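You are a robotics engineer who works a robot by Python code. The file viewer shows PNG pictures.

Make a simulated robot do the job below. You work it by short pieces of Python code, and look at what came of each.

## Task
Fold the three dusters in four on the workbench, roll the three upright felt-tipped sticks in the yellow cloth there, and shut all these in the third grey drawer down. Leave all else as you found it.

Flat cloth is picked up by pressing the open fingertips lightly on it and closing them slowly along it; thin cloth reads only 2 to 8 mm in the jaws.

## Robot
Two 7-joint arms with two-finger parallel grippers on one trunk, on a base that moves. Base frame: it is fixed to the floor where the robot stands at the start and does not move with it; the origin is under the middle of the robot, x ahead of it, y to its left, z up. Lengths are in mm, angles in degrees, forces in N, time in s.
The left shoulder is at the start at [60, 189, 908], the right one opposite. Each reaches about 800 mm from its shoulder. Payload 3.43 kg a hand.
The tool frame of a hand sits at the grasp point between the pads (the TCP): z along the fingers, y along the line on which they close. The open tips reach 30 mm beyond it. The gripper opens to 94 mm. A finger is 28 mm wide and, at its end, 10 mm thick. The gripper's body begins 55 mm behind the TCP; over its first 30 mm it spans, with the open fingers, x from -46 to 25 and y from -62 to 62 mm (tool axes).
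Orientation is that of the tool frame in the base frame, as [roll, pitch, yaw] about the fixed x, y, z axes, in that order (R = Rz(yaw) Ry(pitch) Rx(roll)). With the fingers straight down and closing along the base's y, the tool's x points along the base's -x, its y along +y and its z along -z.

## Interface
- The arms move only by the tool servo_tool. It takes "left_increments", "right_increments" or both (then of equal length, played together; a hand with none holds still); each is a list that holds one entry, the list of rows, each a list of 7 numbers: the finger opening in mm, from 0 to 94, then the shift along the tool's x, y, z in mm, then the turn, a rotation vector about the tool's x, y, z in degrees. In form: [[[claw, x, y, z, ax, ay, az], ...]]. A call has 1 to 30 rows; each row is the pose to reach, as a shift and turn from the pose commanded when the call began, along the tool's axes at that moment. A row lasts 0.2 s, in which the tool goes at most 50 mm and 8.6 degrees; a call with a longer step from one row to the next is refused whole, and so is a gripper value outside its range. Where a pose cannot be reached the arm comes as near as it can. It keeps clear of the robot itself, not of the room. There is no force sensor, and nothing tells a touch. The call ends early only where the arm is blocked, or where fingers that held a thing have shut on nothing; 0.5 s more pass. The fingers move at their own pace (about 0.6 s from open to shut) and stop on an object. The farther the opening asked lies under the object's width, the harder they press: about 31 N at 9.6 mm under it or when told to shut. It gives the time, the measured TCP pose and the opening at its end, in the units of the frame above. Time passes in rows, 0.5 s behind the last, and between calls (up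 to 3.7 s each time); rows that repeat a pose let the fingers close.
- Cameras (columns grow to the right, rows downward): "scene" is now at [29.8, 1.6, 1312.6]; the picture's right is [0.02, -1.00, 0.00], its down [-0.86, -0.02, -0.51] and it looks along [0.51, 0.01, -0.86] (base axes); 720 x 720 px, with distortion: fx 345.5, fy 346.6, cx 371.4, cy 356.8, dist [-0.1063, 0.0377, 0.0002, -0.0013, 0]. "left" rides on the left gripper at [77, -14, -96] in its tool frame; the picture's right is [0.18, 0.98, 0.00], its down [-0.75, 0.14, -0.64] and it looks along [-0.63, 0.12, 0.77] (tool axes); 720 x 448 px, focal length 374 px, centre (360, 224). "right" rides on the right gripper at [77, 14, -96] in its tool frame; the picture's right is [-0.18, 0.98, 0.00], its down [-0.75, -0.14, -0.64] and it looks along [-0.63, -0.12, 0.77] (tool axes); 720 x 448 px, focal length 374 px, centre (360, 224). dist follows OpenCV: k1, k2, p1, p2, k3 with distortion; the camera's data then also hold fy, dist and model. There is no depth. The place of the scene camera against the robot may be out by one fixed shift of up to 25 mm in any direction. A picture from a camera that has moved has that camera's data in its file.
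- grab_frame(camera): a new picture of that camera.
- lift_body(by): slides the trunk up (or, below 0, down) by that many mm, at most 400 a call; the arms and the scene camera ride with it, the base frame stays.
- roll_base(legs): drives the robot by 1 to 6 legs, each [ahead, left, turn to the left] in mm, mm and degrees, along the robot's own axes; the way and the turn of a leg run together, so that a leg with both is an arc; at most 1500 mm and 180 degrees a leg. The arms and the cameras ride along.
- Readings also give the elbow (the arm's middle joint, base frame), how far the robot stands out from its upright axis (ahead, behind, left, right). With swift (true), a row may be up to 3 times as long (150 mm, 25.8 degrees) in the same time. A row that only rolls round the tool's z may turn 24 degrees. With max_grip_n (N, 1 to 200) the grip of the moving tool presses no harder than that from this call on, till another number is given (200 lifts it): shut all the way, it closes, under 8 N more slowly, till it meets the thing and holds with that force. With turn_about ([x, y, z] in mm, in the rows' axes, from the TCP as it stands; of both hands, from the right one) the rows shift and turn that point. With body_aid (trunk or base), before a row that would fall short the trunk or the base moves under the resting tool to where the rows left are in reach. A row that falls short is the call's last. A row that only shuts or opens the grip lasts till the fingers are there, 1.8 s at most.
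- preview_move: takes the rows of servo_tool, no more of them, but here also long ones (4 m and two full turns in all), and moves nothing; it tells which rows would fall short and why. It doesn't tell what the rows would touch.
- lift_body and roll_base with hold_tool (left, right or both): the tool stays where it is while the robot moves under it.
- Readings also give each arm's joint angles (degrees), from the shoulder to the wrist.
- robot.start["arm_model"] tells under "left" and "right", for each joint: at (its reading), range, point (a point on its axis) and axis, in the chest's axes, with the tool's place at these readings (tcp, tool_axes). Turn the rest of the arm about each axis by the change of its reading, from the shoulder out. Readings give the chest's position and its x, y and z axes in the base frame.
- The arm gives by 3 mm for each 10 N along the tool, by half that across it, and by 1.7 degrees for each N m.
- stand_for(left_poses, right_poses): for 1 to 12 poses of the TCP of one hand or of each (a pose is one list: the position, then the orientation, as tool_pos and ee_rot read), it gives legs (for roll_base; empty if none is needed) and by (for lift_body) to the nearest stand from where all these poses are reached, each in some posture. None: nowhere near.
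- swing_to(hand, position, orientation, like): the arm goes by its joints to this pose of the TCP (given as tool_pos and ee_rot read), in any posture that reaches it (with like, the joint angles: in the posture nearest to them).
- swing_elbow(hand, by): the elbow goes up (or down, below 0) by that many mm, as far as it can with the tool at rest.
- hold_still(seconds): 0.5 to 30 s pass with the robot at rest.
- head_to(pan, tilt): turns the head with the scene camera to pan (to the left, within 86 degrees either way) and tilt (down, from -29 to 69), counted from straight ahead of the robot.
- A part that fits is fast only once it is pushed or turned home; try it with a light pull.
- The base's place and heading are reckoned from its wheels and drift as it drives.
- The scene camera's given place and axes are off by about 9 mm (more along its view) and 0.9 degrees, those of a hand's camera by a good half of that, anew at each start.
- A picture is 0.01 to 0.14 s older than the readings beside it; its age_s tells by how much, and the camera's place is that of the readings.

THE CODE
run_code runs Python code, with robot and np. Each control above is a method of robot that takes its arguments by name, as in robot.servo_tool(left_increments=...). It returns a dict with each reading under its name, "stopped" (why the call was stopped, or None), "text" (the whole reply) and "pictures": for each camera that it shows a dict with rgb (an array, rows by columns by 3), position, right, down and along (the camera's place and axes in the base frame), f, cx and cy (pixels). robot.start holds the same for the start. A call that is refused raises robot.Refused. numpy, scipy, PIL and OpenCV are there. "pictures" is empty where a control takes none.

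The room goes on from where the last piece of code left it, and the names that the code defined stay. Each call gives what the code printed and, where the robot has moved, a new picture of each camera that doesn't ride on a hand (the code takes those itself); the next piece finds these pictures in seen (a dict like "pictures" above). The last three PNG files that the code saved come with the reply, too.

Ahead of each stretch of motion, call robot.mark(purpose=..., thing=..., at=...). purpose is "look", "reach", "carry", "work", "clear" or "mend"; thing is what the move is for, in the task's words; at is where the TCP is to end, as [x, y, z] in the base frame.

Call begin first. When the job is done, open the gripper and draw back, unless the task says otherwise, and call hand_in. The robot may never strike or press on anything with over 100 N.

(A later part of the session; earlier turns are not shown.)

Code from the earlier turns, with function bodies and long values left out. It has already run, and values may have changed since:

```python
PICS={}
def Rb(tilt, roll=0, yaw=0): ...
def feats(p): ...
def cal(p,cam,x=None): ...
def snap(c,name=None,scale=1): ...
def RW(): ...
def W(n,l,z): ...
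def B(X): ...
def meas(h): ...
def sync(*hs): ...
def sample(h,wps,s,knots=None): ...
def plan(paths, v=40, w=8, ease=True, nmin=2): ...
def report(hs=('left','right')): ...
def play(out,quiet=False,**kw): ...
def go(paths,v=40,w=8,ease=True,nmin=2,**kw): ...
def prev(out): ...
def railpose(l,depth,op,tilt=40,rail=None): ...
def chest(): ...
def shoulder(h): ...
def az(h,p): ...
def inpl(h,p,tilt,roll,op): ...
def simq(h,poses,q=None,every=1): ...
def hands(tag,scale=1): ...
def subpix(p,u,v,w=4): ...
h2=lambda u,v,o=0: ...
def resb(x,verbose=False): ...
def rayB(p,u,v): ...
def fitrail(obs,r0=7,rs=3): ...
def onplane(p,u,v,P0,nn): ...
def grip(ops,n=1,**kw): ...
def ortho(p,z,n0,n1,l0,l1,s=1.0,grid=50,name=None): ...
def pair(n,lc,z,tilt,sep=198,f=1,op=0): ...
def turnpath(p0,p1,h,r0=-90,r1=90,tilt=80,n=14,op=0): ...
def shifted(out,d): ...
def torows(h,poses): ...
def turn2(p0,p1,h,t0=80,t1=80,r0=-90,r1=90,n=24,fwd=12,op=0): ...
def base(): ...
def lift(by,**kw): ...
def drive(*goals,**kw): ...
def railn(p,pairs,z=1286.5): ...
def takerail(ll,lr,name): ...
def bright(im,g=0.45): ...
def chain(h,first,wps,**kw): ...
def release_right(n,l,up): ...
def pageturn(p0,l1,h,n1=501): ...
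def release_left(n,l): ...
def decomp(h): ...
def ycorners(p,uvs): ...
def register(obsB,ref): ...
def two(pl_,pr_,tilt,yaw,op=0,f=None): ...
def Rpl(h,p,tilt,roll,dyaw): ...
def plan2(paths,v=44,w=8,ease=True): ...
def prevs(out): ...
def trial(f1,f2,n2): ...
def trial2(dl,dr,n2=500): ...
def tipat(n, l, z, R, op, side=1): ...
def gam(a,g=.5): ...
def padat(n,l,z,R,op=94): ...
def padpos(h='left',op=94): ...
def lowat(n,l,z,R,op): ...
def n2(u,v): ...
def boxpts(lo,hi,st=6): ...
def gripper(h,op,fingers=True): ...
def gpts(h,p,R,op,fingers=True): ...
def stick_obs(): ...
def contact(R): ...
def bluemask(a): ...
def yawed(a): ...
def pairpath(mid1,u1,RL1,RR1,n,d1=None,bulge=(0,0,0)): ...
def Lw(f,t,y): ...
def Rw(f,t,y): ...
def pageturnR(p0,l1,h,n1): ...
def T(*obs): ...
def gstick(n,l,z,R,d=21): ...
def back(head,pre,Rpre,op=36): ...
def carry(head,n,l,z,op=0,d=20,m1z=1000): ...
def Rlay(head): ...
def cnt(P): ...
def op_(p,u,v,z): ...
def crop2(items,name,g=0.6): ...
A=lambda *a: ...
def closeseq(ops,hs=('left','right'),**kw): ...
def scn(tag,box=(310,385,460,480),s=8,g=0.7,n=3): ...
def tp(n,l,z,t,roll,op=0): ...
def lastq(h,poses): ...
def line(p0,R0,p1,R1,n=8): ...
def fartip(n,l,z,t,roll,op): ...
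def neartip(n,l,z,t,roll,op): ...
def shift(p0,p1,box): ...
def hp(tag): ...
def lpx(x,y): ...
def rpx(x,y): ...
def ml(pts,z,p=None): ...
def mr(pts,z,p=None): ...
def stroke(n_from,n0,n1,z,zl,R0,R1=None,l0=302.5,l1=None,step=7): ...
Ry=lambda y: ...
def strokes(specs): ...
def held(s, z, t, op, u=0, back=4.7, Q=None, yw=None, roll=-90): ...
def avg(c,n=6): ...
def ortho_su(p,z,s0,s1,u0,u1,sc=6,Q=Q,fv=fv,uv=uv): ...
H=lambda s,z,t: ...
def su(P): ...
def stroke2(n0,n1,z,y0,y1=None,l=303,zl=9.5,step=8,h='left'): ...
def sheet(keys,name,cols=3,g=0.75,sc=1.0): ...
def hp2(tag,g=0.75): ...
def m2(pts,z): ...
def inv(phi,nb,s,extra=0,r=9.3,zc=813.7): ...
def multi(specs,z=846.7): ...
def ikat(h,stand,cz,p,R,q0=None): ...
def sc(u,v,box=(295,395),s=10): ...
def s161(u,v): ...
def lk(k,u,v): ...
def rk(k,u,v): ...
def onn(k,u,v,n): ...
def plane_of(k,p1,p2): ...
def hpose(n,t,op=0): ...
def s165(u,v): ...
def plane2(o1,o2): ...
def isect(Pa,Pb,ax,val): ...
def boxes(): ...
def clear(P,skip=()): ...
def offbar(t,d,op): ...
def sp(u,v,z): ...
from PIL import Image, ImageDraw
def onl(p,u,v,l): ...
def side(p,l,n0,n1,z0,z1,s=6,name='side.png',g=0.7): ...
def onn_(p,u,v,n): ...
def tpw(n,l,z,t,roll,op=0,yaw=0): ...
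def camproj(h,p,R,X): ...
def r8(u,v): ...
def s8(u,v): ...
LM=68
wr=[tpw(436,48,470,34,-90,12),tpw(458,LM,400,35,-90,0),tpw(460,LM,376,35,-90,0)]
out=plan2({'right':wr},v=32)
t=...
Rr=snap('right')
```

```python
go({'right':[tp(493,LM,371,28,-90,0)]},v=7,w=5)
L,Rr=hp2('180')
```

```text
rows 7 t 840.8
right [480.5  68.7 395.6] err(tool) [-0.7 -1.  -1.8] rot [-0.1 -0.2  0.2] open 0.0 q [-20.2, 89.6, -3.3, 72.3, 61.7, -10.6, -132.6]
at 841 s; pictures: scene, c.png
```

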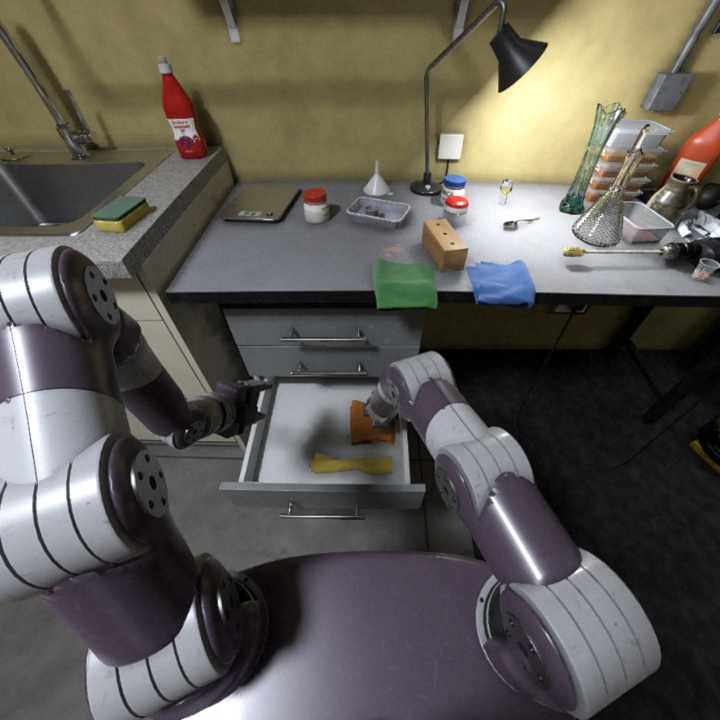

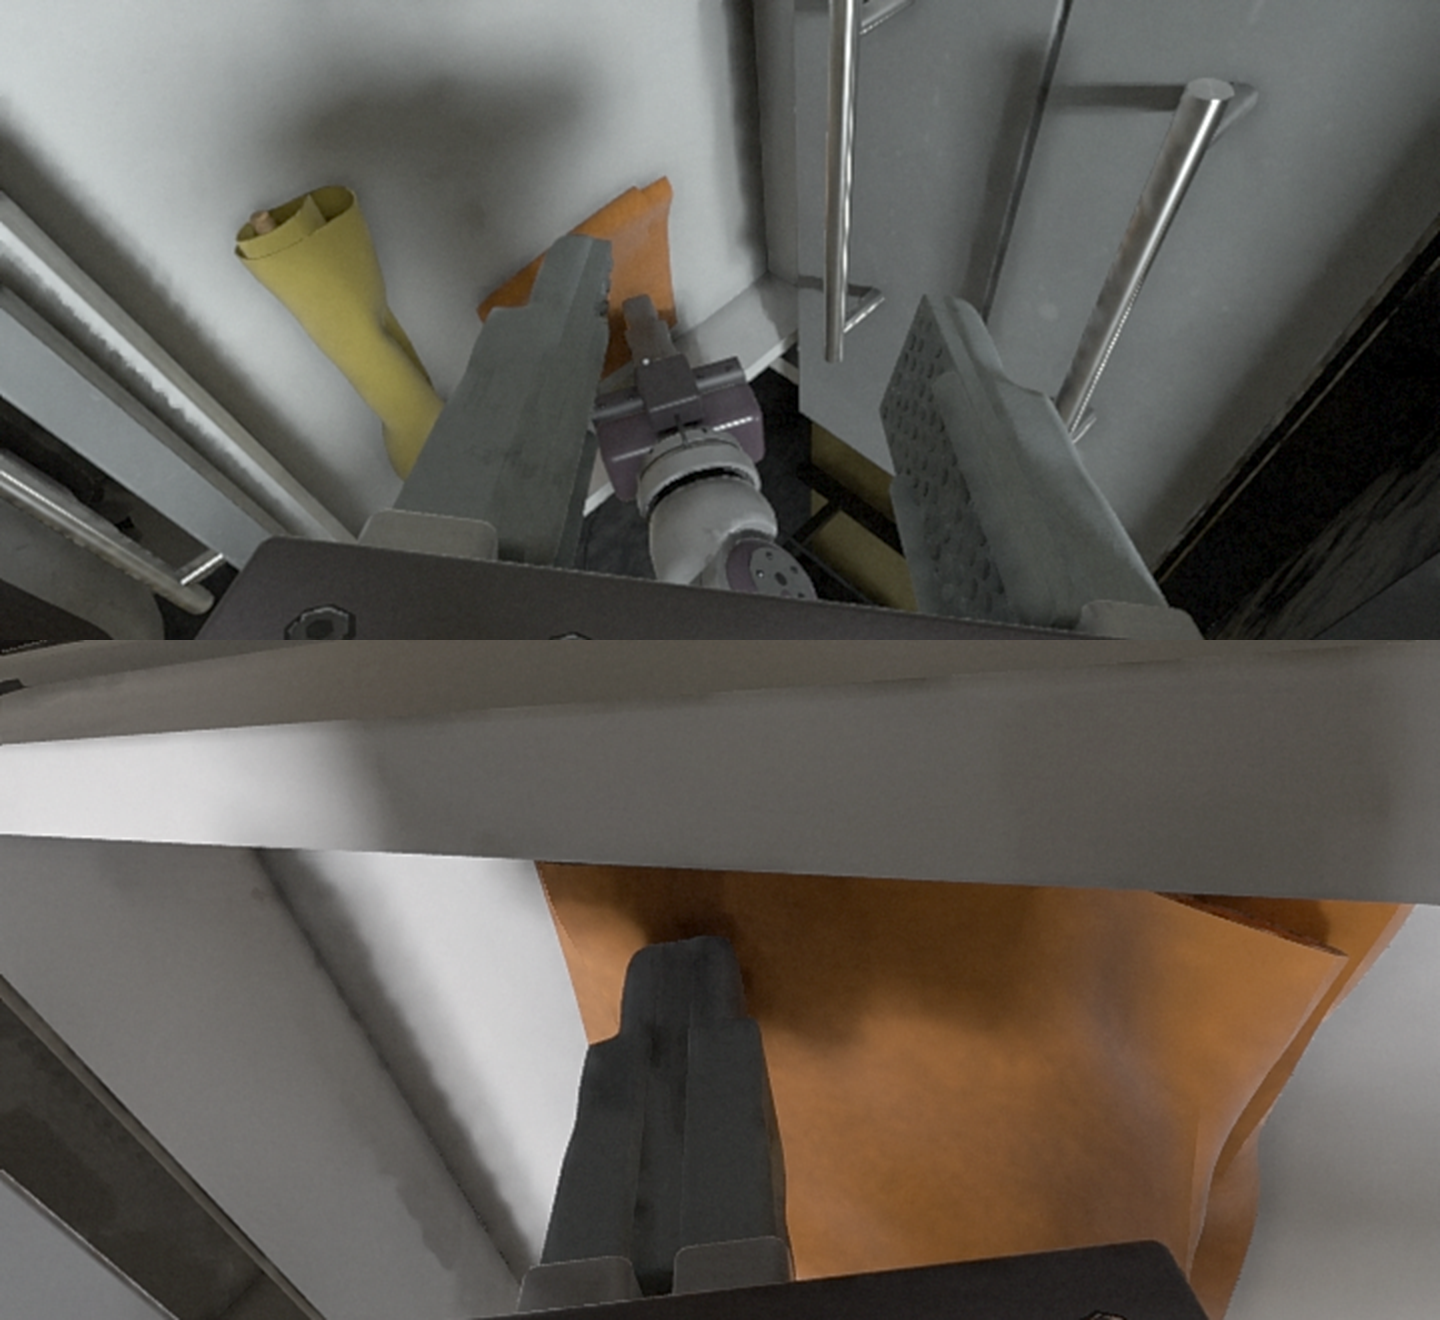

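```python
_=scn('180',box=(330,390,420,485),s=9,n=5)
```

```text
at 841 s; pictures: sc.png
```

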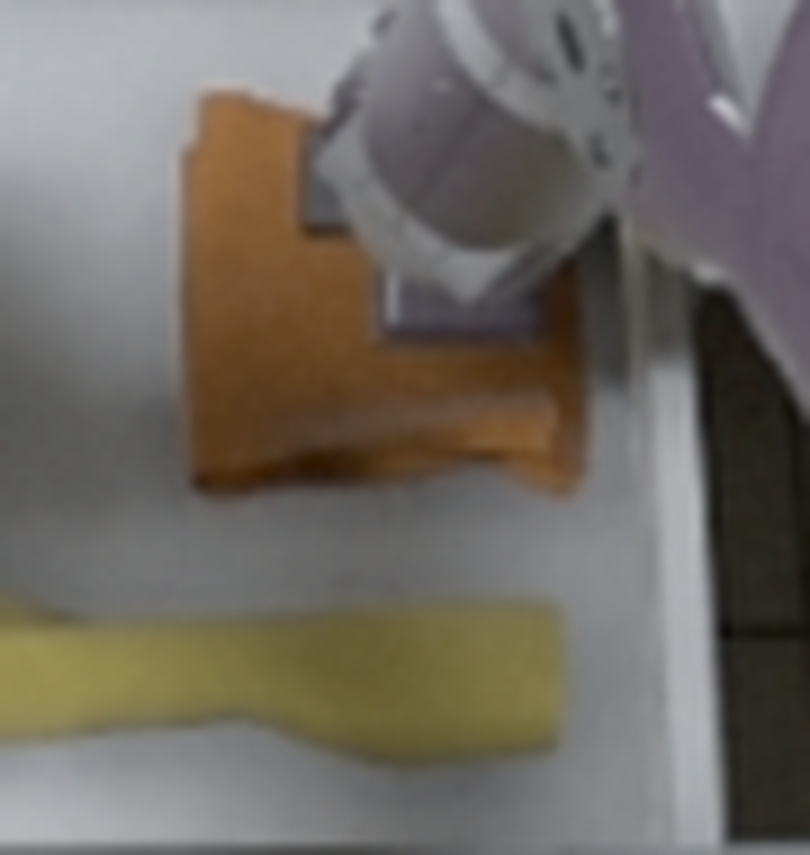

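```python
robot.mark(purpose='reach',thing='the blue duster',at=W(476,-178,803).tolist())
wr=[tpw(482,LM,396,30,-90,0),tpw(445,58,455,32,-90,30),(400,30,535,34,-90,0,57)]
out=plan2({'right':wr},v=36)
_=simq('right',out['right'],every=2)
print([clear(gpts('right',p,R,o),skip=('floor',)) for p,R,o in out['right']])
t=prevs(out); print(t)
if t=='every row is in reach':
    play(out)
    Rr=snap('right'); PICS['r181']=Rr
    crop2([(Rr,(240,0,560,200),4)],'c2.png',g=0.7)
    _=scn('181',box=(330,390,420,485),s=9)
```

```text
right 0 [475.  68. 405.] [ -21   86    1   74   53  -12 -124] 0.0
right 2 [446.  64. 453.] [ -22   71   10   86   36  -20 -105] 0.0
right 4 [415.  47. 505.] [-22  58  15  99  28 -25 -97] 0.0
right 6 [400.  30. 535.] [-20  51  17 106  24 -28 -94] 0.0
[('rwall', 21), ('h2', 23), ('rwall', 32), ('rwall', 26), ('rwall', 33), ('rwall', 47), ('rwall', 55)]
every row is in reach
rows 7 t 842.7
right [400.6  30.2 535.1] err(tool) [-0.2 -0.5  0.2] rot [-0.2 -0.3 -0.1] open 56.8 q [-20.0, 49.3, 18.6, 105.9, 23.5, -28.2, -94.0]
at 843 s; pictures: scene, c2.png, sc.png
```

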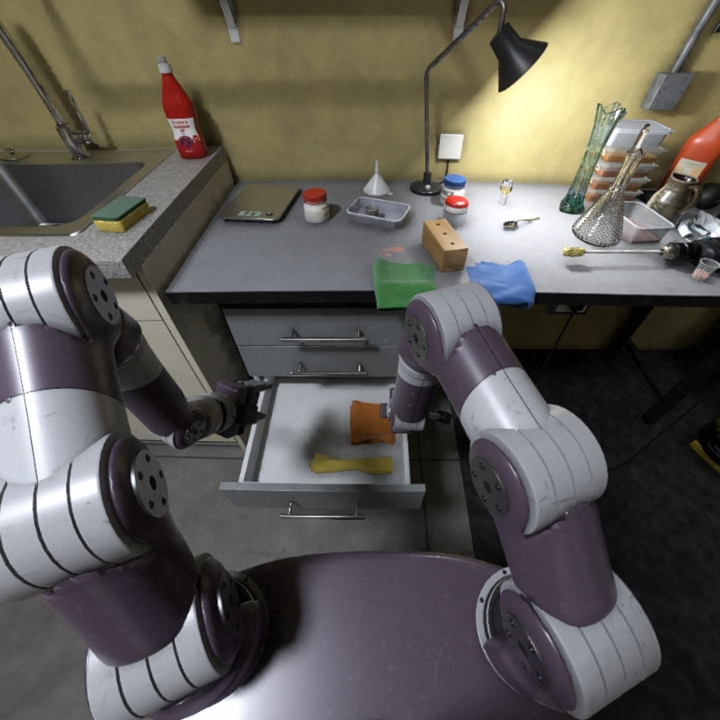

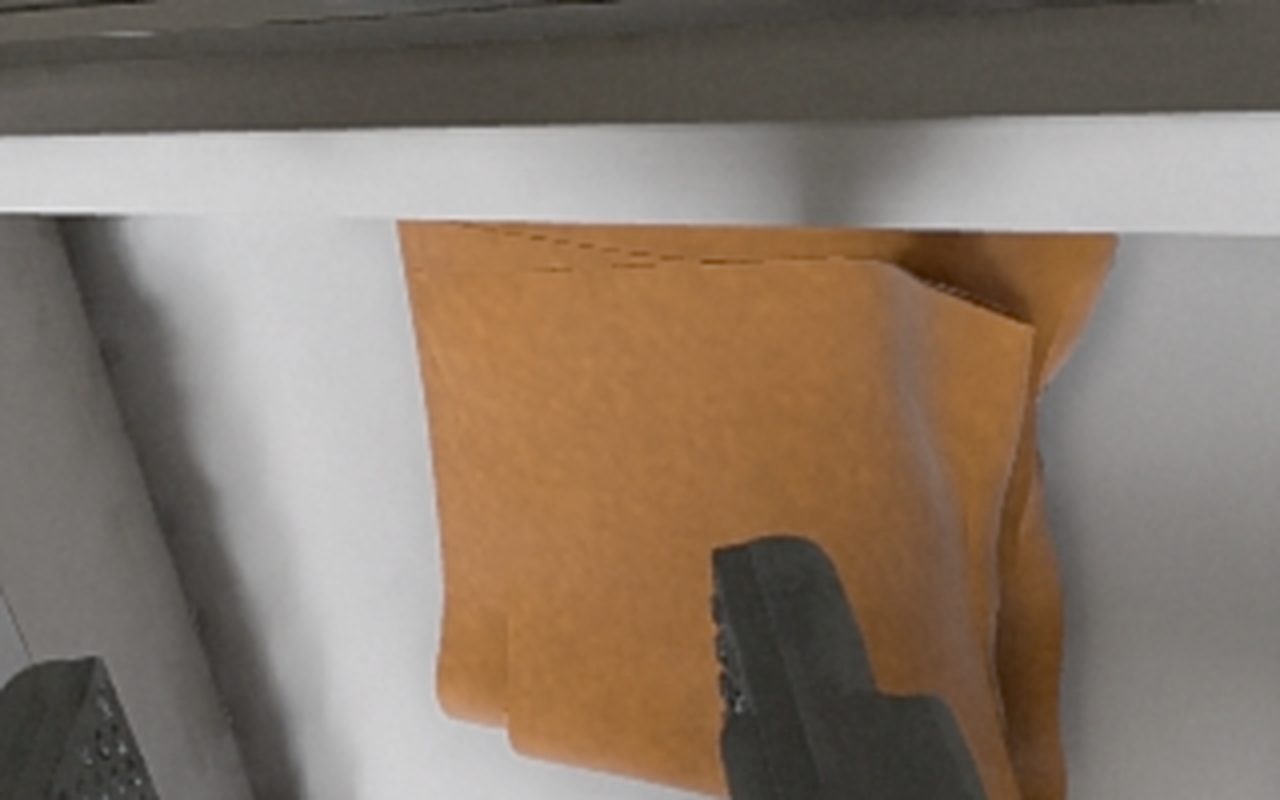

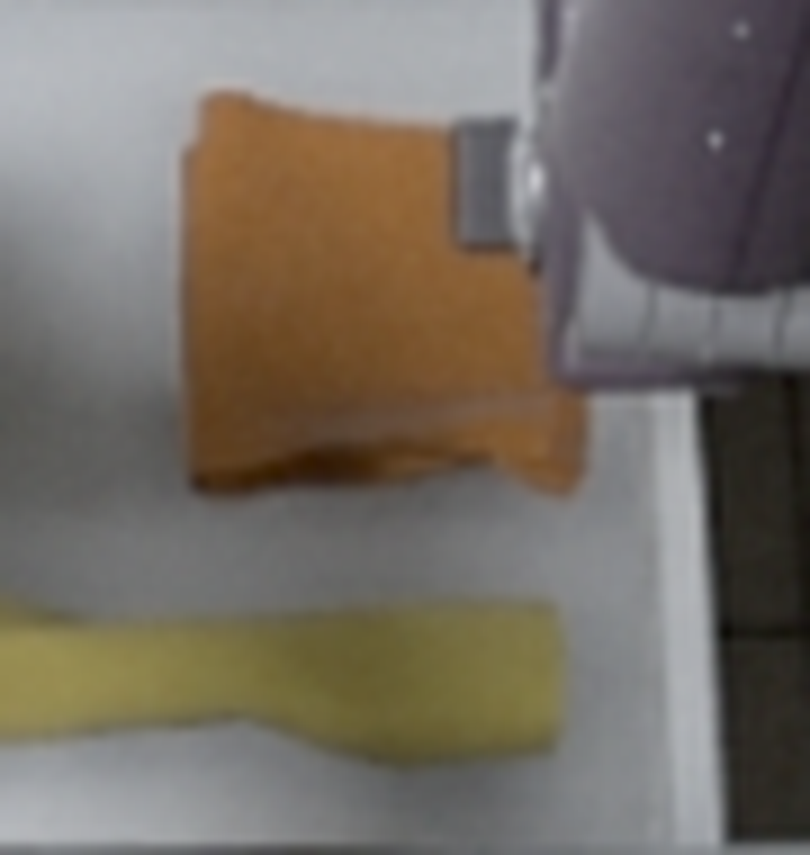

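```python
robot.mark(purpose='reach',thing='the blue and the green duster',at=W(476,-178,803).tolist())
wr=[(392,-25,600,42,-90,0,57),(395,-100,700,60,-90,0,57),(408,-176,803,85,-90,0,57)]
wl=[(355,290,680,52,90,-20,57),(380,170,745,68,90,-12,57),(400,27,803,85,90,0,57)]
out=plan2({'right':wr,'left':wl},v=40)
print([round(float(np.min(np.linalg.norm(gpts('right',*a)[:,None]-gpts('left',*b)[None],axis=2)))) for a,b in zip(out['right'],out['left'])])
print(min(clear(gpts(h,p,R,o))[1] for h in out for p,R,o in out[h]))
t=prevs(out); print(t)
if t=='every row is in reach':
    play(out)
    L,Rr=hp2('182'); s=scn('182',box=(360,245,560,345),s=6)
```

```text
[217, 223, 226, 223, 213, 199, 184, 168, 151, 133, 116, 107]
67
every row is in reach
rows 12 t 846.1
right [ 408.1 -176.3  802.4] err(tool) [0.3 0.6 0.1] rot [-0.1 -0.2 -0. ] open 56.8 q [19.8, 19.7, 23.1, 130.1, -20.0, -78.3, -87.6]
left [399.   27.  803.1] err(tool) [-0.  0. -1.] rot [-0.1 -0.   0. ] open 56.4 q [-48.3, 26.8, 23.5, 107.8, 51.5, -70.9, -107.0]
at 846 s; pictures: scene, c.png, sc.png
```

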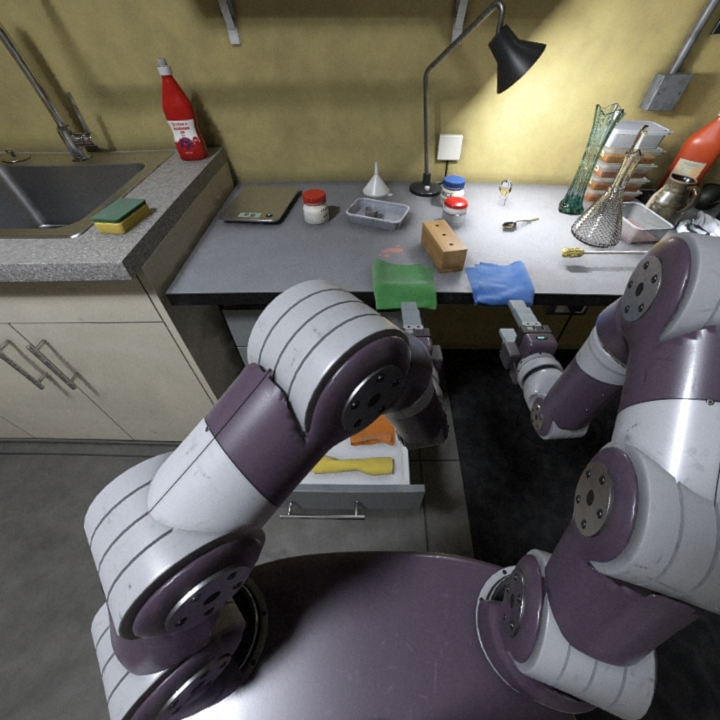

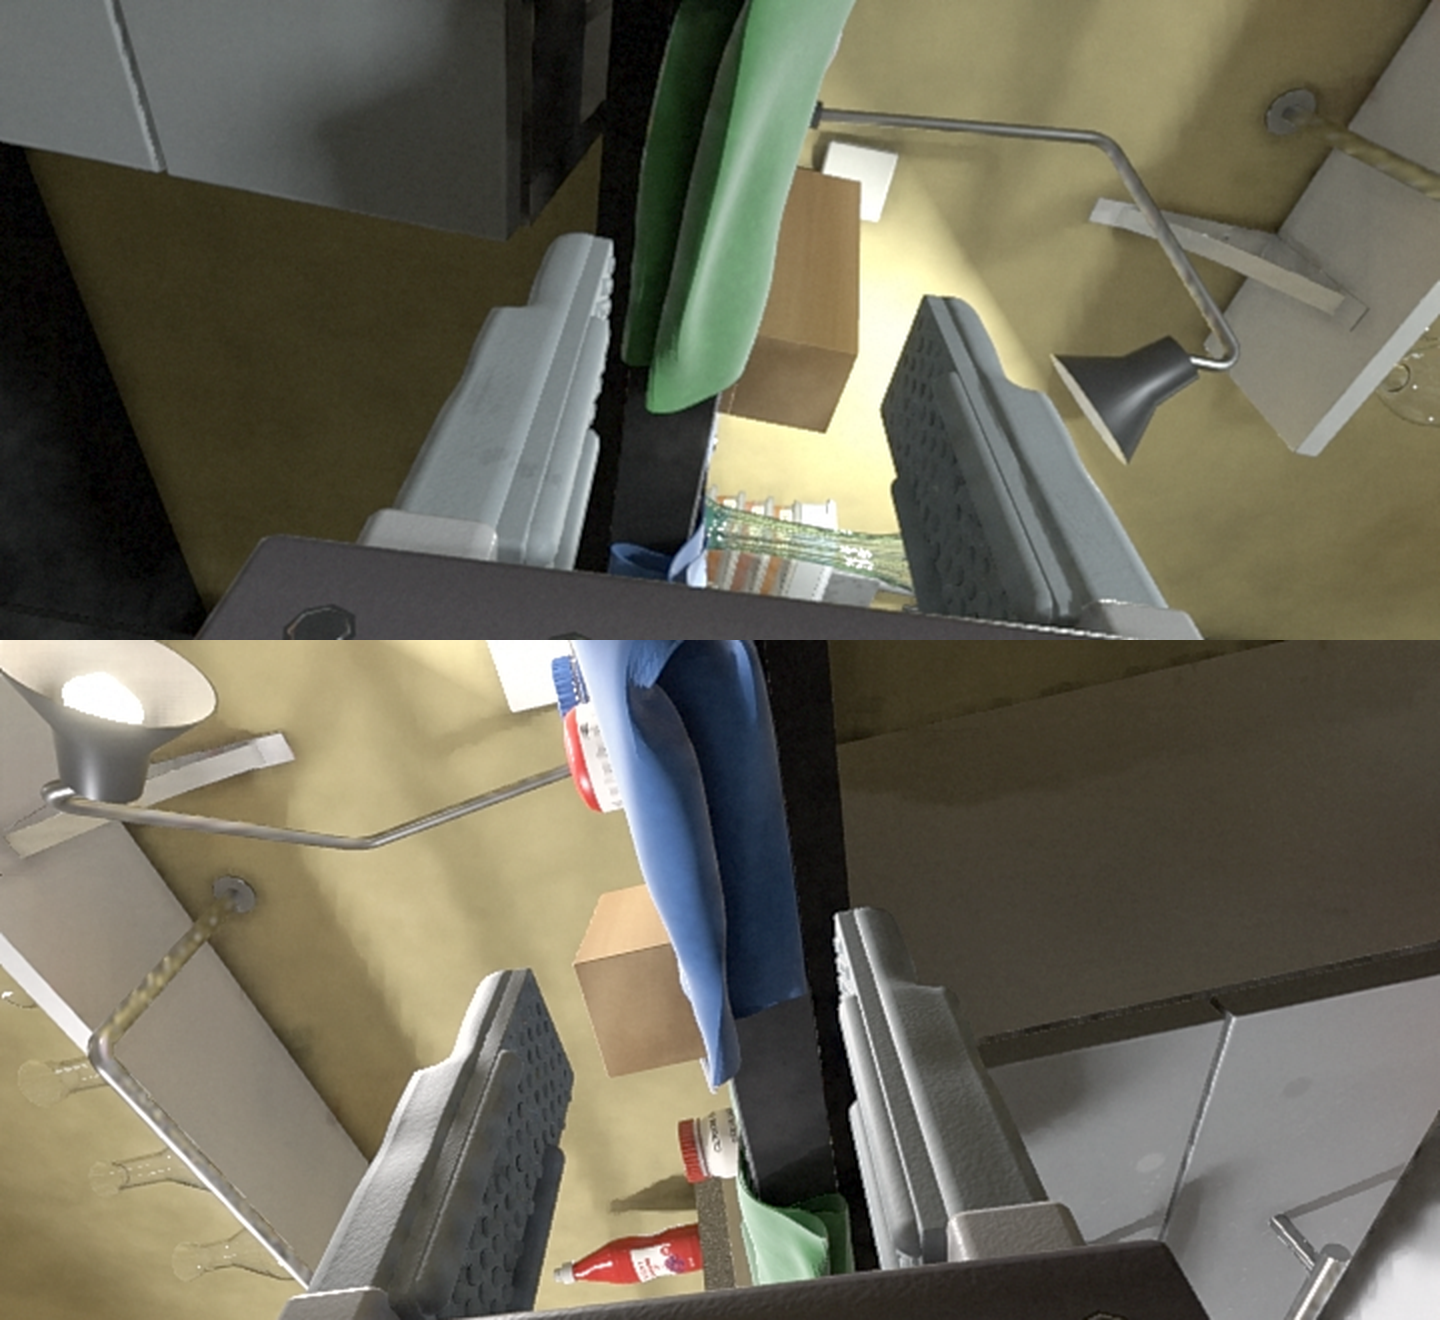

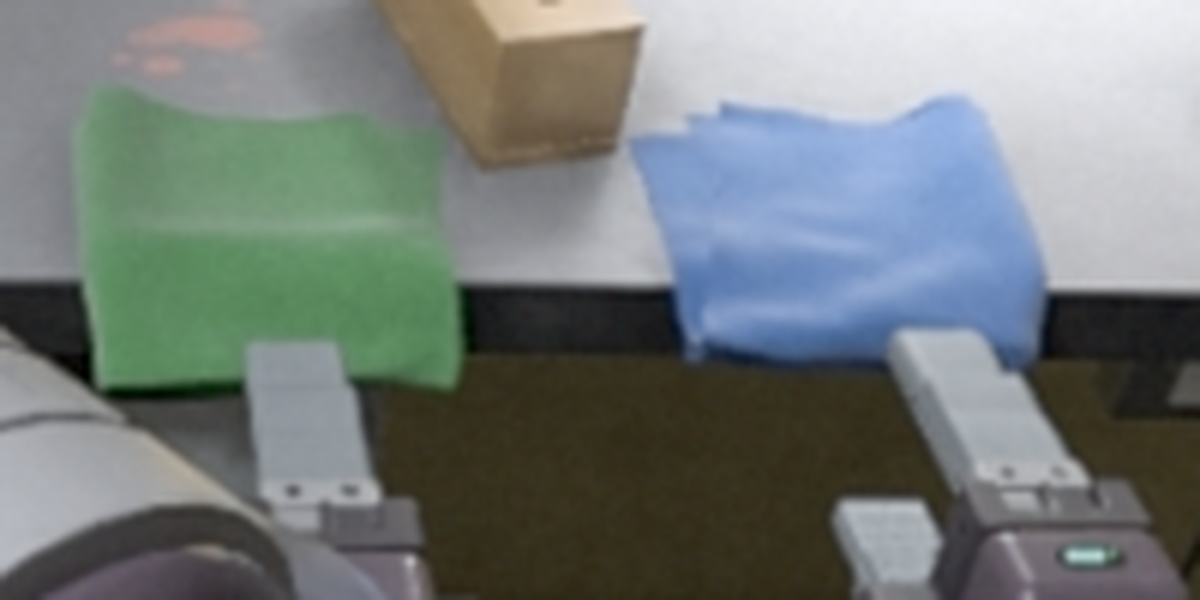

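```python
report()
def s2(u,v): return ('s182',360+u/6-.42,245+v/6-.42)
print('green top near-right',T(lk('l182',648,408),s2(457,386)), T(lk('l182',648,408),rk('r182',826,1238)))
print('green low near-right',T(lk('l182',626,362),rk('r182',843,1197)))
print('blue top near-left',T(rk('r182',718,1085),s2(692,360)), T(rk('r182',718,1085),lk('l182',672,578)))
print('blue low near-left',T(rk('r182',806,992),lk('l182',612,545)))
for n in (470,480,490):
    print(n,'green low',[onn_(L,u/2,v/2,n).tolist() for u,v in ((680,10),(650,130),(634,250))],'top',[onn_(L,u/2,v/2,n).tolist() for u,v in ((745,10),(712,130),(680,240))])
    print(n,'blue low',[onn_(Rr,u/2,(v-640)/2,n).tolist() for u,v in ((765,670),(780,800),(792,900))],'top',[onn_(Rr,u/2,(v-640)/2,n).tolist() for u,v in ((680,720),(708,800),(722,900))])
print('top sil green',[onn_(L,u/2,v/2,510).tolist() for u,v in ((800,170),(775,260))],'blue',[onn_(Rr,u/2,(v-640)/2,505).tolist() for u,v in ((625,820),(660,920))])
print('bench edge L',[onn_(L,u/2,v/2,512).tolist() for u,v in ((716,400),(688,530))],'R',[onn_(Rr,u/2,(v-640)/2,512).tolist() for u,v in ((733,1090),(745,1160))])
```

```text
left [399.   27.  803.1] err(tool) [-0.  0. -1.] rot [-0.1 -0.   0. ] open 56.4 q [-48.3, 26.8, 23.5, 107.8, 51.5, -70.9, -107.0]
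right [ 408.1 -176.3  802.4] err(tool) [0.3 0.6 0.1] rot [-0.1 -0.2 -0. ] open 56.8 q [19.8, 19.7, 23.1, 130.1, -20.0, -78.3, -87.6]
green top near-right (array([485.4, -39. , 779.4]), np.float64(1.9)) (array([478.1, -35.6, 778.6]), np.float64(0.4))
green low near-right (array([496.8, -33.7, 768.1]), np.float64(0.3))
blue top near-left (array([ 478.4, -114.7,  801.1]), np.float64(2.0)) (array([ 481.6, -113.8,  799.6]), np.float64(3.1))
blue low near-left (array([ 502.6, -125.6,  770.6]), np.float64(0.1))
470 green low [[470.0, 70.8, 774.8], [470.0, 46.5, 771.5], [470.0, 17.5, 770.9]] top [[470.0, 73.3, 787.7], [470.0, 49.3, 785.1], [470.0, 22.6, 781.7]]
470 blue low [[470.0, -222.6, 773.6], [470.0, -197.5, 774.1], [470.0, -173.9, 774.5]] top [[470.0, -217.4, 791.5], [470.0, -200.9, 789.2], [470.0, -177.8, 790.5]]
480 green low [[480.0, 69.0, 773.6], [480.0, 43.3, 770.2], [480.0, 12.6, 769.6]] top [[480.0, 71.7, 787.2], [480.0, 46.3, 784.5], [480.0, 18.0, 781.0]]
480 blue low [[480.0, -220.5, 772.5], [480.0, -193.8, 773.0], [480.0, -168.7, 773.4]] top [[480.0, -214.9, 791.5], [480.0, -197.4, 789.0], [480.0, -172.8, 790.4]]
490 green low [[490.0, 67.2, 772.5], [490.0, 40.1, 768.8], [490.0, 7.7, 768.2]] top [[490.0, 70.0, 786.8], [490.0, 43.3, 783.9], [490.0, 13.4, 780.2]]
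490 blue low [[490.0, -218.3, 771.3], [490.0, -190.0, 771.9], [490.0, -163.5, 772.3]] top [[490.0, -212.4, 791.5], [490.0, -193.8, 788.9], [490.0, -167.8, 790.3]]
top sil green [[510.0, 31.7, 808.6], [510.0, 4.2, 807.7]] blue [[505.0, -188.3, 810.7], [505.0, -158.4, 808.7]]
bench edge L [[512.0, -52.2, 799.4], [512.0, -118.7, 799.4]] R [[512.0, -84.3, 799.8], [512.0, -48.1, 801.5]]
at 846 s; pictures: none, as the robot has not moved
```

```python
crop2([(Rr,(355,250,445,325),10),(L,(290,255,370,300),10)],'c2.png',g=0.6)
s1=PICS['s171']
Image.fromarray(gam(s1['rgb'],0.45)).crop((365,275,545,320)).resize((1440,360),Image.BICUBIC).save('c3.png')
for z in (772,790):
    print(z,[np.round(op_(s1,360+u/5-.4,245+v/5-.4,z)).tolist() for u,v in ((100,320),(200,317),(300,312),(620,300),(700,305),(770,311),(840,319))])
```

```text
772 [[493.0, 80.0, 772.0], [495.0, 38.0, 772.0], [499.0, -4.0, 772.0], [507.0, -142.0, 772.0], [505.0, -177.0, 772.0], [501.0, -206.0, 772.0], [496.0, -236.0, 772.0]]
790 [[473.0, 80.0, 790.0], [474.0, 40.0, 790.0], [478.0, -0.0, 790.0], [486.0, -133.0, 790.0], [483.0, -166.0, 790.0], [480.0, -195.0, 790.0], [476.0, -223.0, 790.0]]
at 846 s; pictures: c2.png, c3.png
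```

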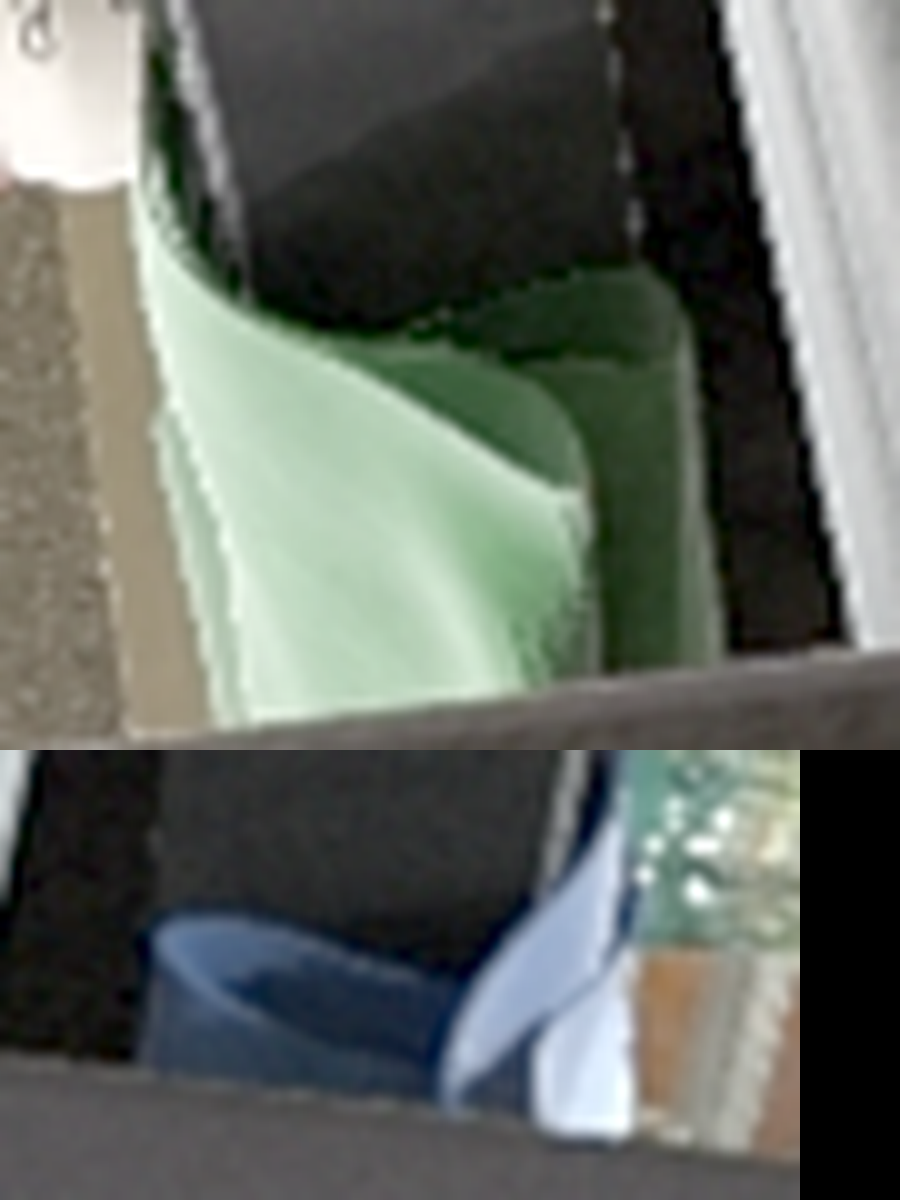

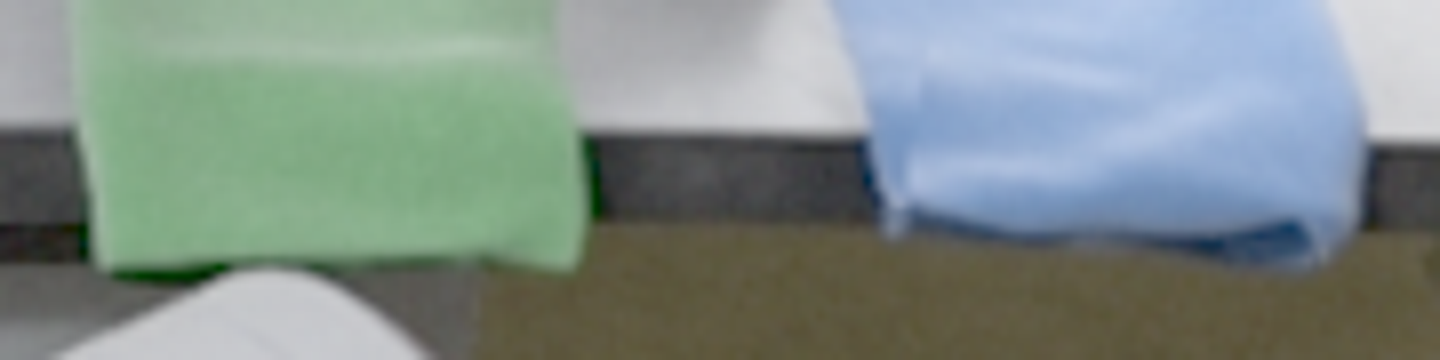

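```python
def lowpad(n,l,z,t,roll,op):
    a=np.radians(t); zt=A(np.sin(a),0,-np.cos(a)); dn=A(-np.cos(a),0,-np.sin(a))
    return (A(n,l,z)-26.7*zt-op/2*dn,Rb(t,roll),float(op))
LG,LB=33,-187
wl=[lowpad(465,LG,759,92,90,62),lowpad(505.5,LG,759,95,90,62)]
wr=[lowpad(470,LB,762,92,-90,62),lowpad(506,LB,762,95,-90,62)]
out=plan({'left':wl,'right':wr},v=22,w=5)
print([clear(gpts(h,*out[h][-1])) for h in out],[out[h][-1][0] for h in out])
t=prevs(out); print(t)
if 'fall' not in t and 'short' not in t:
    play(out)
    L,Rr=hp2('183')
```

```text
[('bench', 5), ('bench', 2)] [array([476.2,  33. , 787.6]), array([ 476.7, -187. ,  790.6])]
every row is in reach
rows 6 t 847.8
left [475.3  32.9 787.8] err(tool) [-0.1  0.3 -0.9] rot [-0.1  0.2  0. ] open 62.4 q [-39.7, 40.3, 23.0, 93.1, 40.6, -76.9, -105.1]
right [ 476.6 -186.8  790.3] err(tool) [-0.2  0.2 -0.1] rot [0.1 0.  0.3] open 62.8 q [17.4, 33.6, 23.3, 112.6, -17.0, -85.2, -86.7]
at 848 s; pictures: scene, c.png
```

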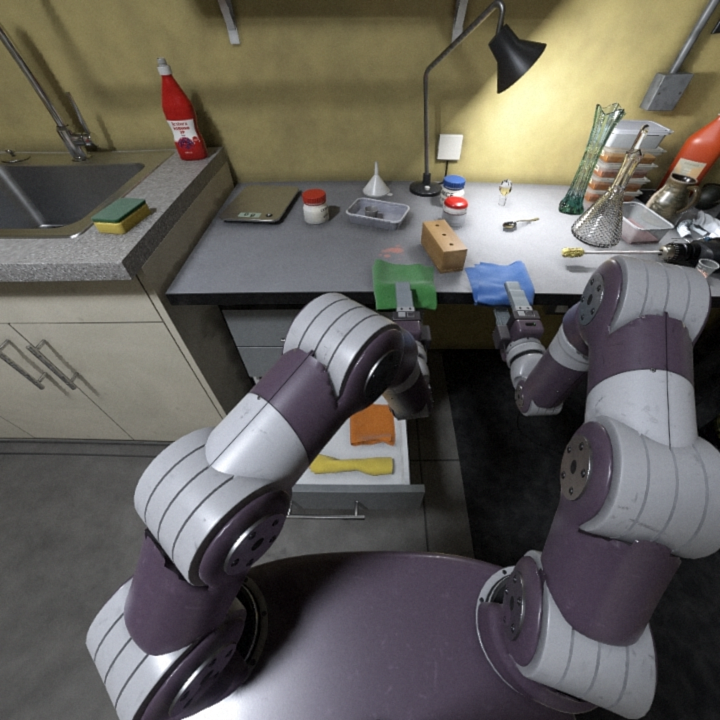

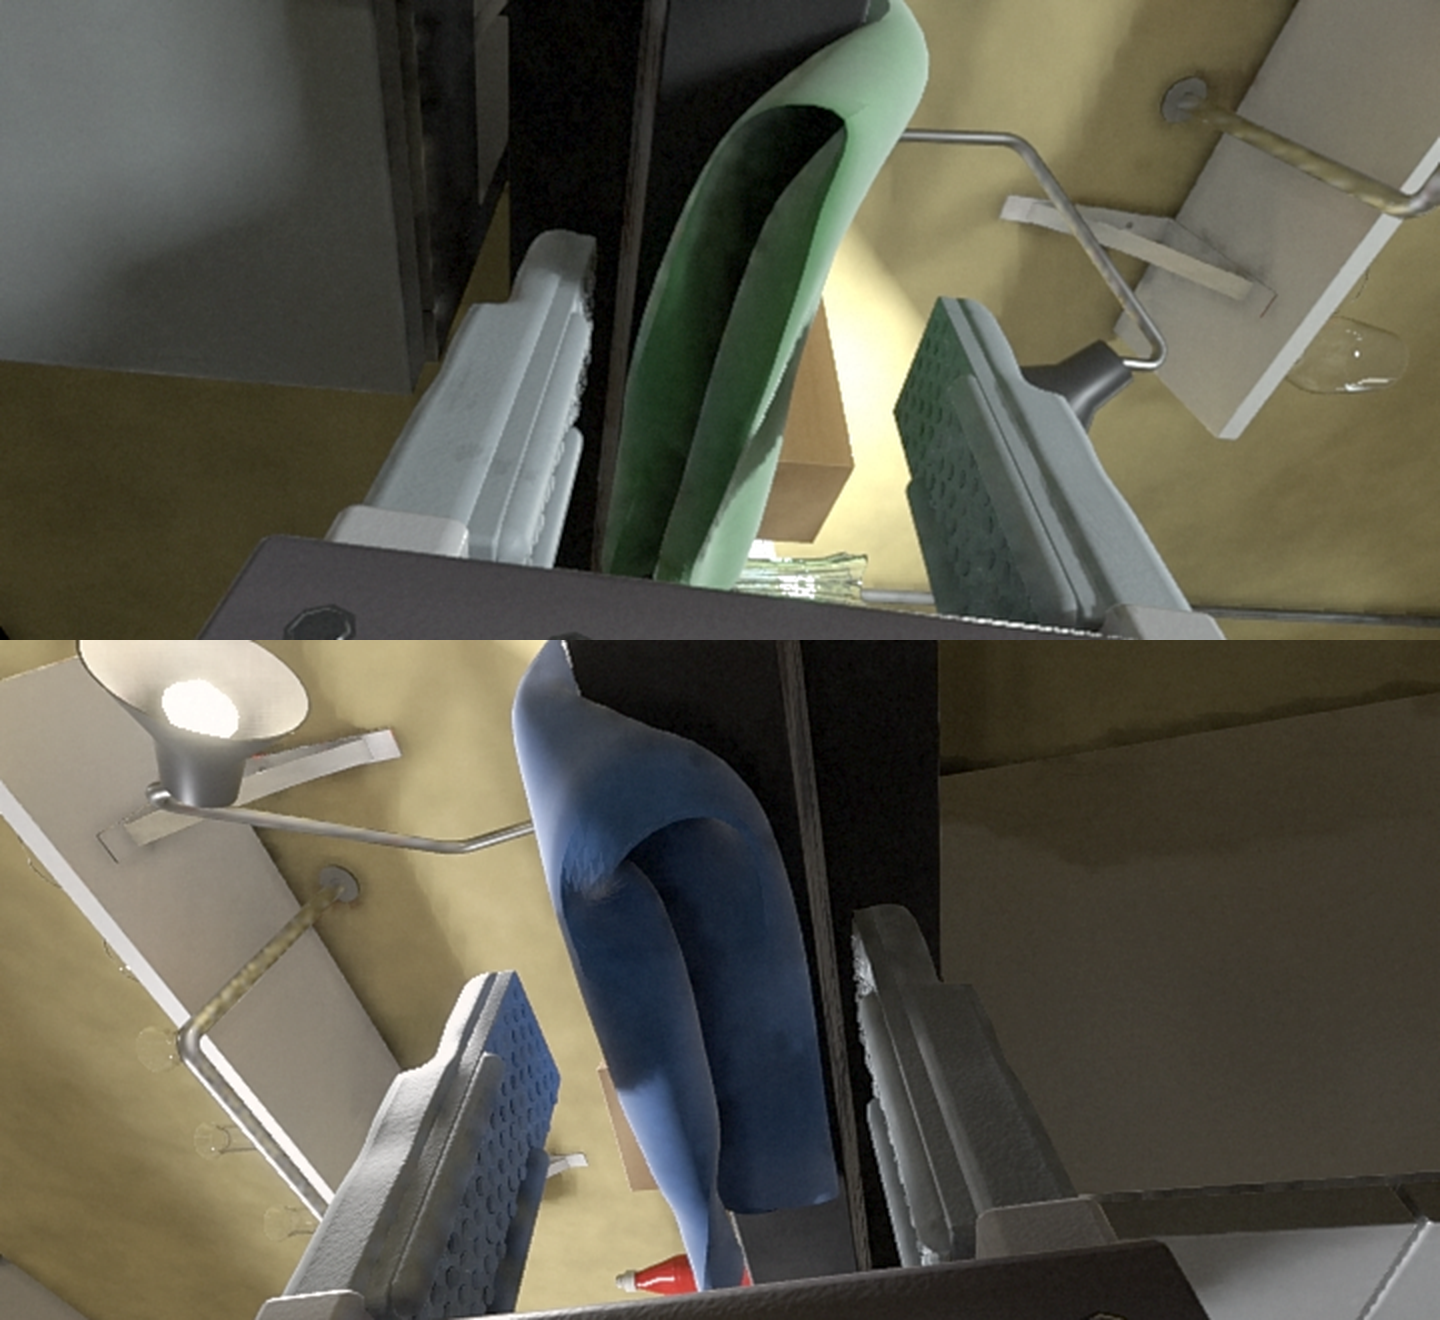

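```python
L2,R2=PICS['l182'],PICS['r182']
print(B(L['position']),B(Rr['position']),B(L2['position']),B(R2['position']))
for n in (490,497,504,511,518):
    print(n,'green edge 183',[onn_(L,u/2,v/2,n).tolist() for u,v in ((665,250),(630,370),(610,490))],'182',[onn_(L2,u/2,v/2,n).tolist() for u,v in ((665,60),(650,130),(634,250))])
for n in (490,497,504,511,518):
    print(n,'blue edge 183',[onn_(Rr,u/2,(v-640)/2,n).tolist() for u,v in ((795,900),(818,1030),(837,1195))],'182',[onn_(R2,u/2,(v-640)/2,n).tolist() for u,v in ((775,750),(785,850),(806,992))])
for n in (505,511,517,523):
    print(n,'face bottom R183',[onn_(Rr,u/2,(v-640)/2,n).tolist() for u,v in ((777,645),(855,1260))],'R182',[onn_(R2,u/2,(v-640)/2,n).tolist() for u,v in ((812,1030),(830,1170))],'L183',[onn_(L,u/2,v/2,n).tolist() for u,v in ((668,2),(645,220))],'L182',[onn_(L2,u/2,v/2,n).tolist() for u,v in ((624,400),(613,530))])
print('tips', onl(L,594/2,238/2,LG+14), onl(Rr,853/2,(913-640)/2,LB-14))
print('blue corner',T(rk('r183',837,1197),rk('r182',806,992)))
```

```text
[378.5 106.8 762.7] [ 381.7 -268.   762.1] [299.3 101.1 794.8] [ 309.9 -257.6  791.8]
490 green edge 183 [[490.0, 53.9, 771.6], [490.0, 30.2, 768.4], [490.0, 0.3, 767.3]] 182 [[490.0, 56.4, 770.5], [490.0, 40.1, 768.8], [490.0, 7.7, 768.2]]
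497 green edge 183 [[497.0, 50.6, 772.1], [497.0, 25.4, 768.7], [497.0, -6.3, 767.5]] 182 [[497.0, 54.8, 769.6], [497.0, 37.9, 767.9], [497.0, 4.3, 767.2]]
504 green edge 183 [[504.0, 47.2, 772.7], [504.0, 20.6, 769.1], [504.0, -13.0, 767.8]] 182 [[504.0, 53.2, 768.7], [504.0, 35.6, 766.9], [504.0, 0.9, 766.2]]
511 green edge 183 [[511.0, 43.9, 773.3], [511.0, 15.8, 769.4], [511.0, -19.7, 768.1]] 182 [[511.0, 51.5, 767.8], [511.0, 33.4, 766.0], [511.0, -2.5, 765.2]]
518 green edge 183 [[518.0, 40.6, 773.8], [518.0, 11.0, 769.8], [518.0, -26.4, 768.4]] 182 [[518.0, 49.9, 766.9], [518.0, 31.2, 765.0], [518.0, -6.0, 764.2]]
490 blue edge 183 [[490.0, -212.1, 769.4], [490.0, -186.2, 768.5], [490.0, -140.8, 769.2]] 182 [[490.0, -201.6, 771.5], [490.0, -177.4, 772.3], [490.0, -134.0, 771.9]]
497 blue edge 183 [[497.0, -208.5, 769.9], [497.0, -180.9, 769.0], [497.0, -132.6, 769.7]] 182 [[497.0, -199.4, 770.7], [497.0, -174.3, 771.6], [497.0, -129.2, 771.1]]
504 blue edge 183 [[504.0, -204.9, 770.3], [504.0, -175.6, 769.4], [504.0, -124.4, 770.2]] 182 [[504.0, -197.2, 769.9], [504.0, -171.2, 770.8], [504.0, -124.4, 770.4]]
511 blue edge 183 [[511.0, -201.3, 770.8], [511.0, -170.3, 769.8], [511.0, -116.1, 770.6]] 182 [[511.0, -195.0, 769.1], [511.0, -168.1, 770.1], [511.0, -119.6, 769.6]]
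518 blue edge 183 [[518.0, -197.7, 771.3], [518.0, -165.0, 770.2], [518.0, -107.9, 771.1]] 182 [[518.0, -192.9, 768.3], [518.0, -164.9, 769.3], [518.0, -114.8, 768.8]]
505 face bottom R183 [[505.0, -244.6, 767.9], [505.0, -95.8, 767.8]] R182 [[505.0, -108.6, 770.0], [505.0, -40.6, 770.3]] L183 [[505.0, 85.7, 768.2], [505.0, 51.9, 768.6]] L182 [[505.0, -55.0, 768.3], [505.0, -119.7, 770.1]]
511 face bottom R183 [[511.0, -243.5, 768.2], [511.0, -87.5, 768.1]] R182 [[511.0, -104.0, 769.3], [511.0, -33.9, 769.7]] L183 [[511.0, 84.6, 768.5], [511.0, 49.3, 768.9]] L182 [[511.0, -59.5, 767.6], [511.0, -126.2, 769.3]]
517 face bottom R183 [[517.0, -242.4, 768.5], [517.0, -79.1, 768.4]] R182 [[517.0, -99.4, 768.6], [517.0, -27.3, 769.0]] L183 [[517.0, 83.6, 768.7], [517.0, 46.7, 769.1]] L182 [[517.0, -64.1, 766.8], [517.0, -132.6, 768.6]]
523 face bottom R183 [[523.0, -241.2, 768.7], [523.0, -70.7, 768.7]] R182 [[523.0, -94.8, 768.0], [523.0, -20.6, 768.3]] L183 [[523.0, 82.6, 769.0], [523.0, 44.1, 769.4]] L182 [[523.0, -68.6, 766.0], [523.0, -139.0, 767.9]]
tips [505.6  47.  760. ] [ 503.6 -201.   760.5]
blue corner (array([ 502.9, -125.2,  770.4]), np.float64(0.2))
at 848 s; pictures: none, as the robot has not moved
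```

```python
wl=[lowpad(506.5,LG,762,95,90,62),lowpad(506.5,LG,768,95,90,62),lowpad(506,LG,772,95,90,62),lowpad(504,LG,777,95,90,62),lowpad(502.5,LG,782,95,90,62),lowpad(502,LG,787,95,90,62)]
wr=[lowpad(510.5,LB,764,95,-90,62),lowpad(510.5,LB,770,95,-90,62),lowpad(510,LB,774,95,-90,62),lowpad(504,LB,778,95,-90,62),lowpad(498,LB,783,95,-90,62),lowpad(495,LB,788,95,-90,62)]
play({'left':wl,'right':wr})
L,Rr=hp2('184')
```

```text
STOP stopped in row 6 (right hand): the arm was blocked; the commanded pose is now the measured one []
left [470.1  32.7 817.5] err(tool) [-0.3  2.2 -2.4] rot [-0.1  0.1  0. ] open 62.4 q [-40.1, 35.5, 22.3, 96.0, 41.3, -75.3, -106.9]
right [ 474.6 -186.8  805.7] err(tool) [-0.2 11.6  7.9] rot [-1.3  0.3 -0.2] open 62.0 q [17.3, 29.9, 22.6, 114.8, -16.7, -81.6, -86.6]
at 850 s; pictures: scene, c.png
```

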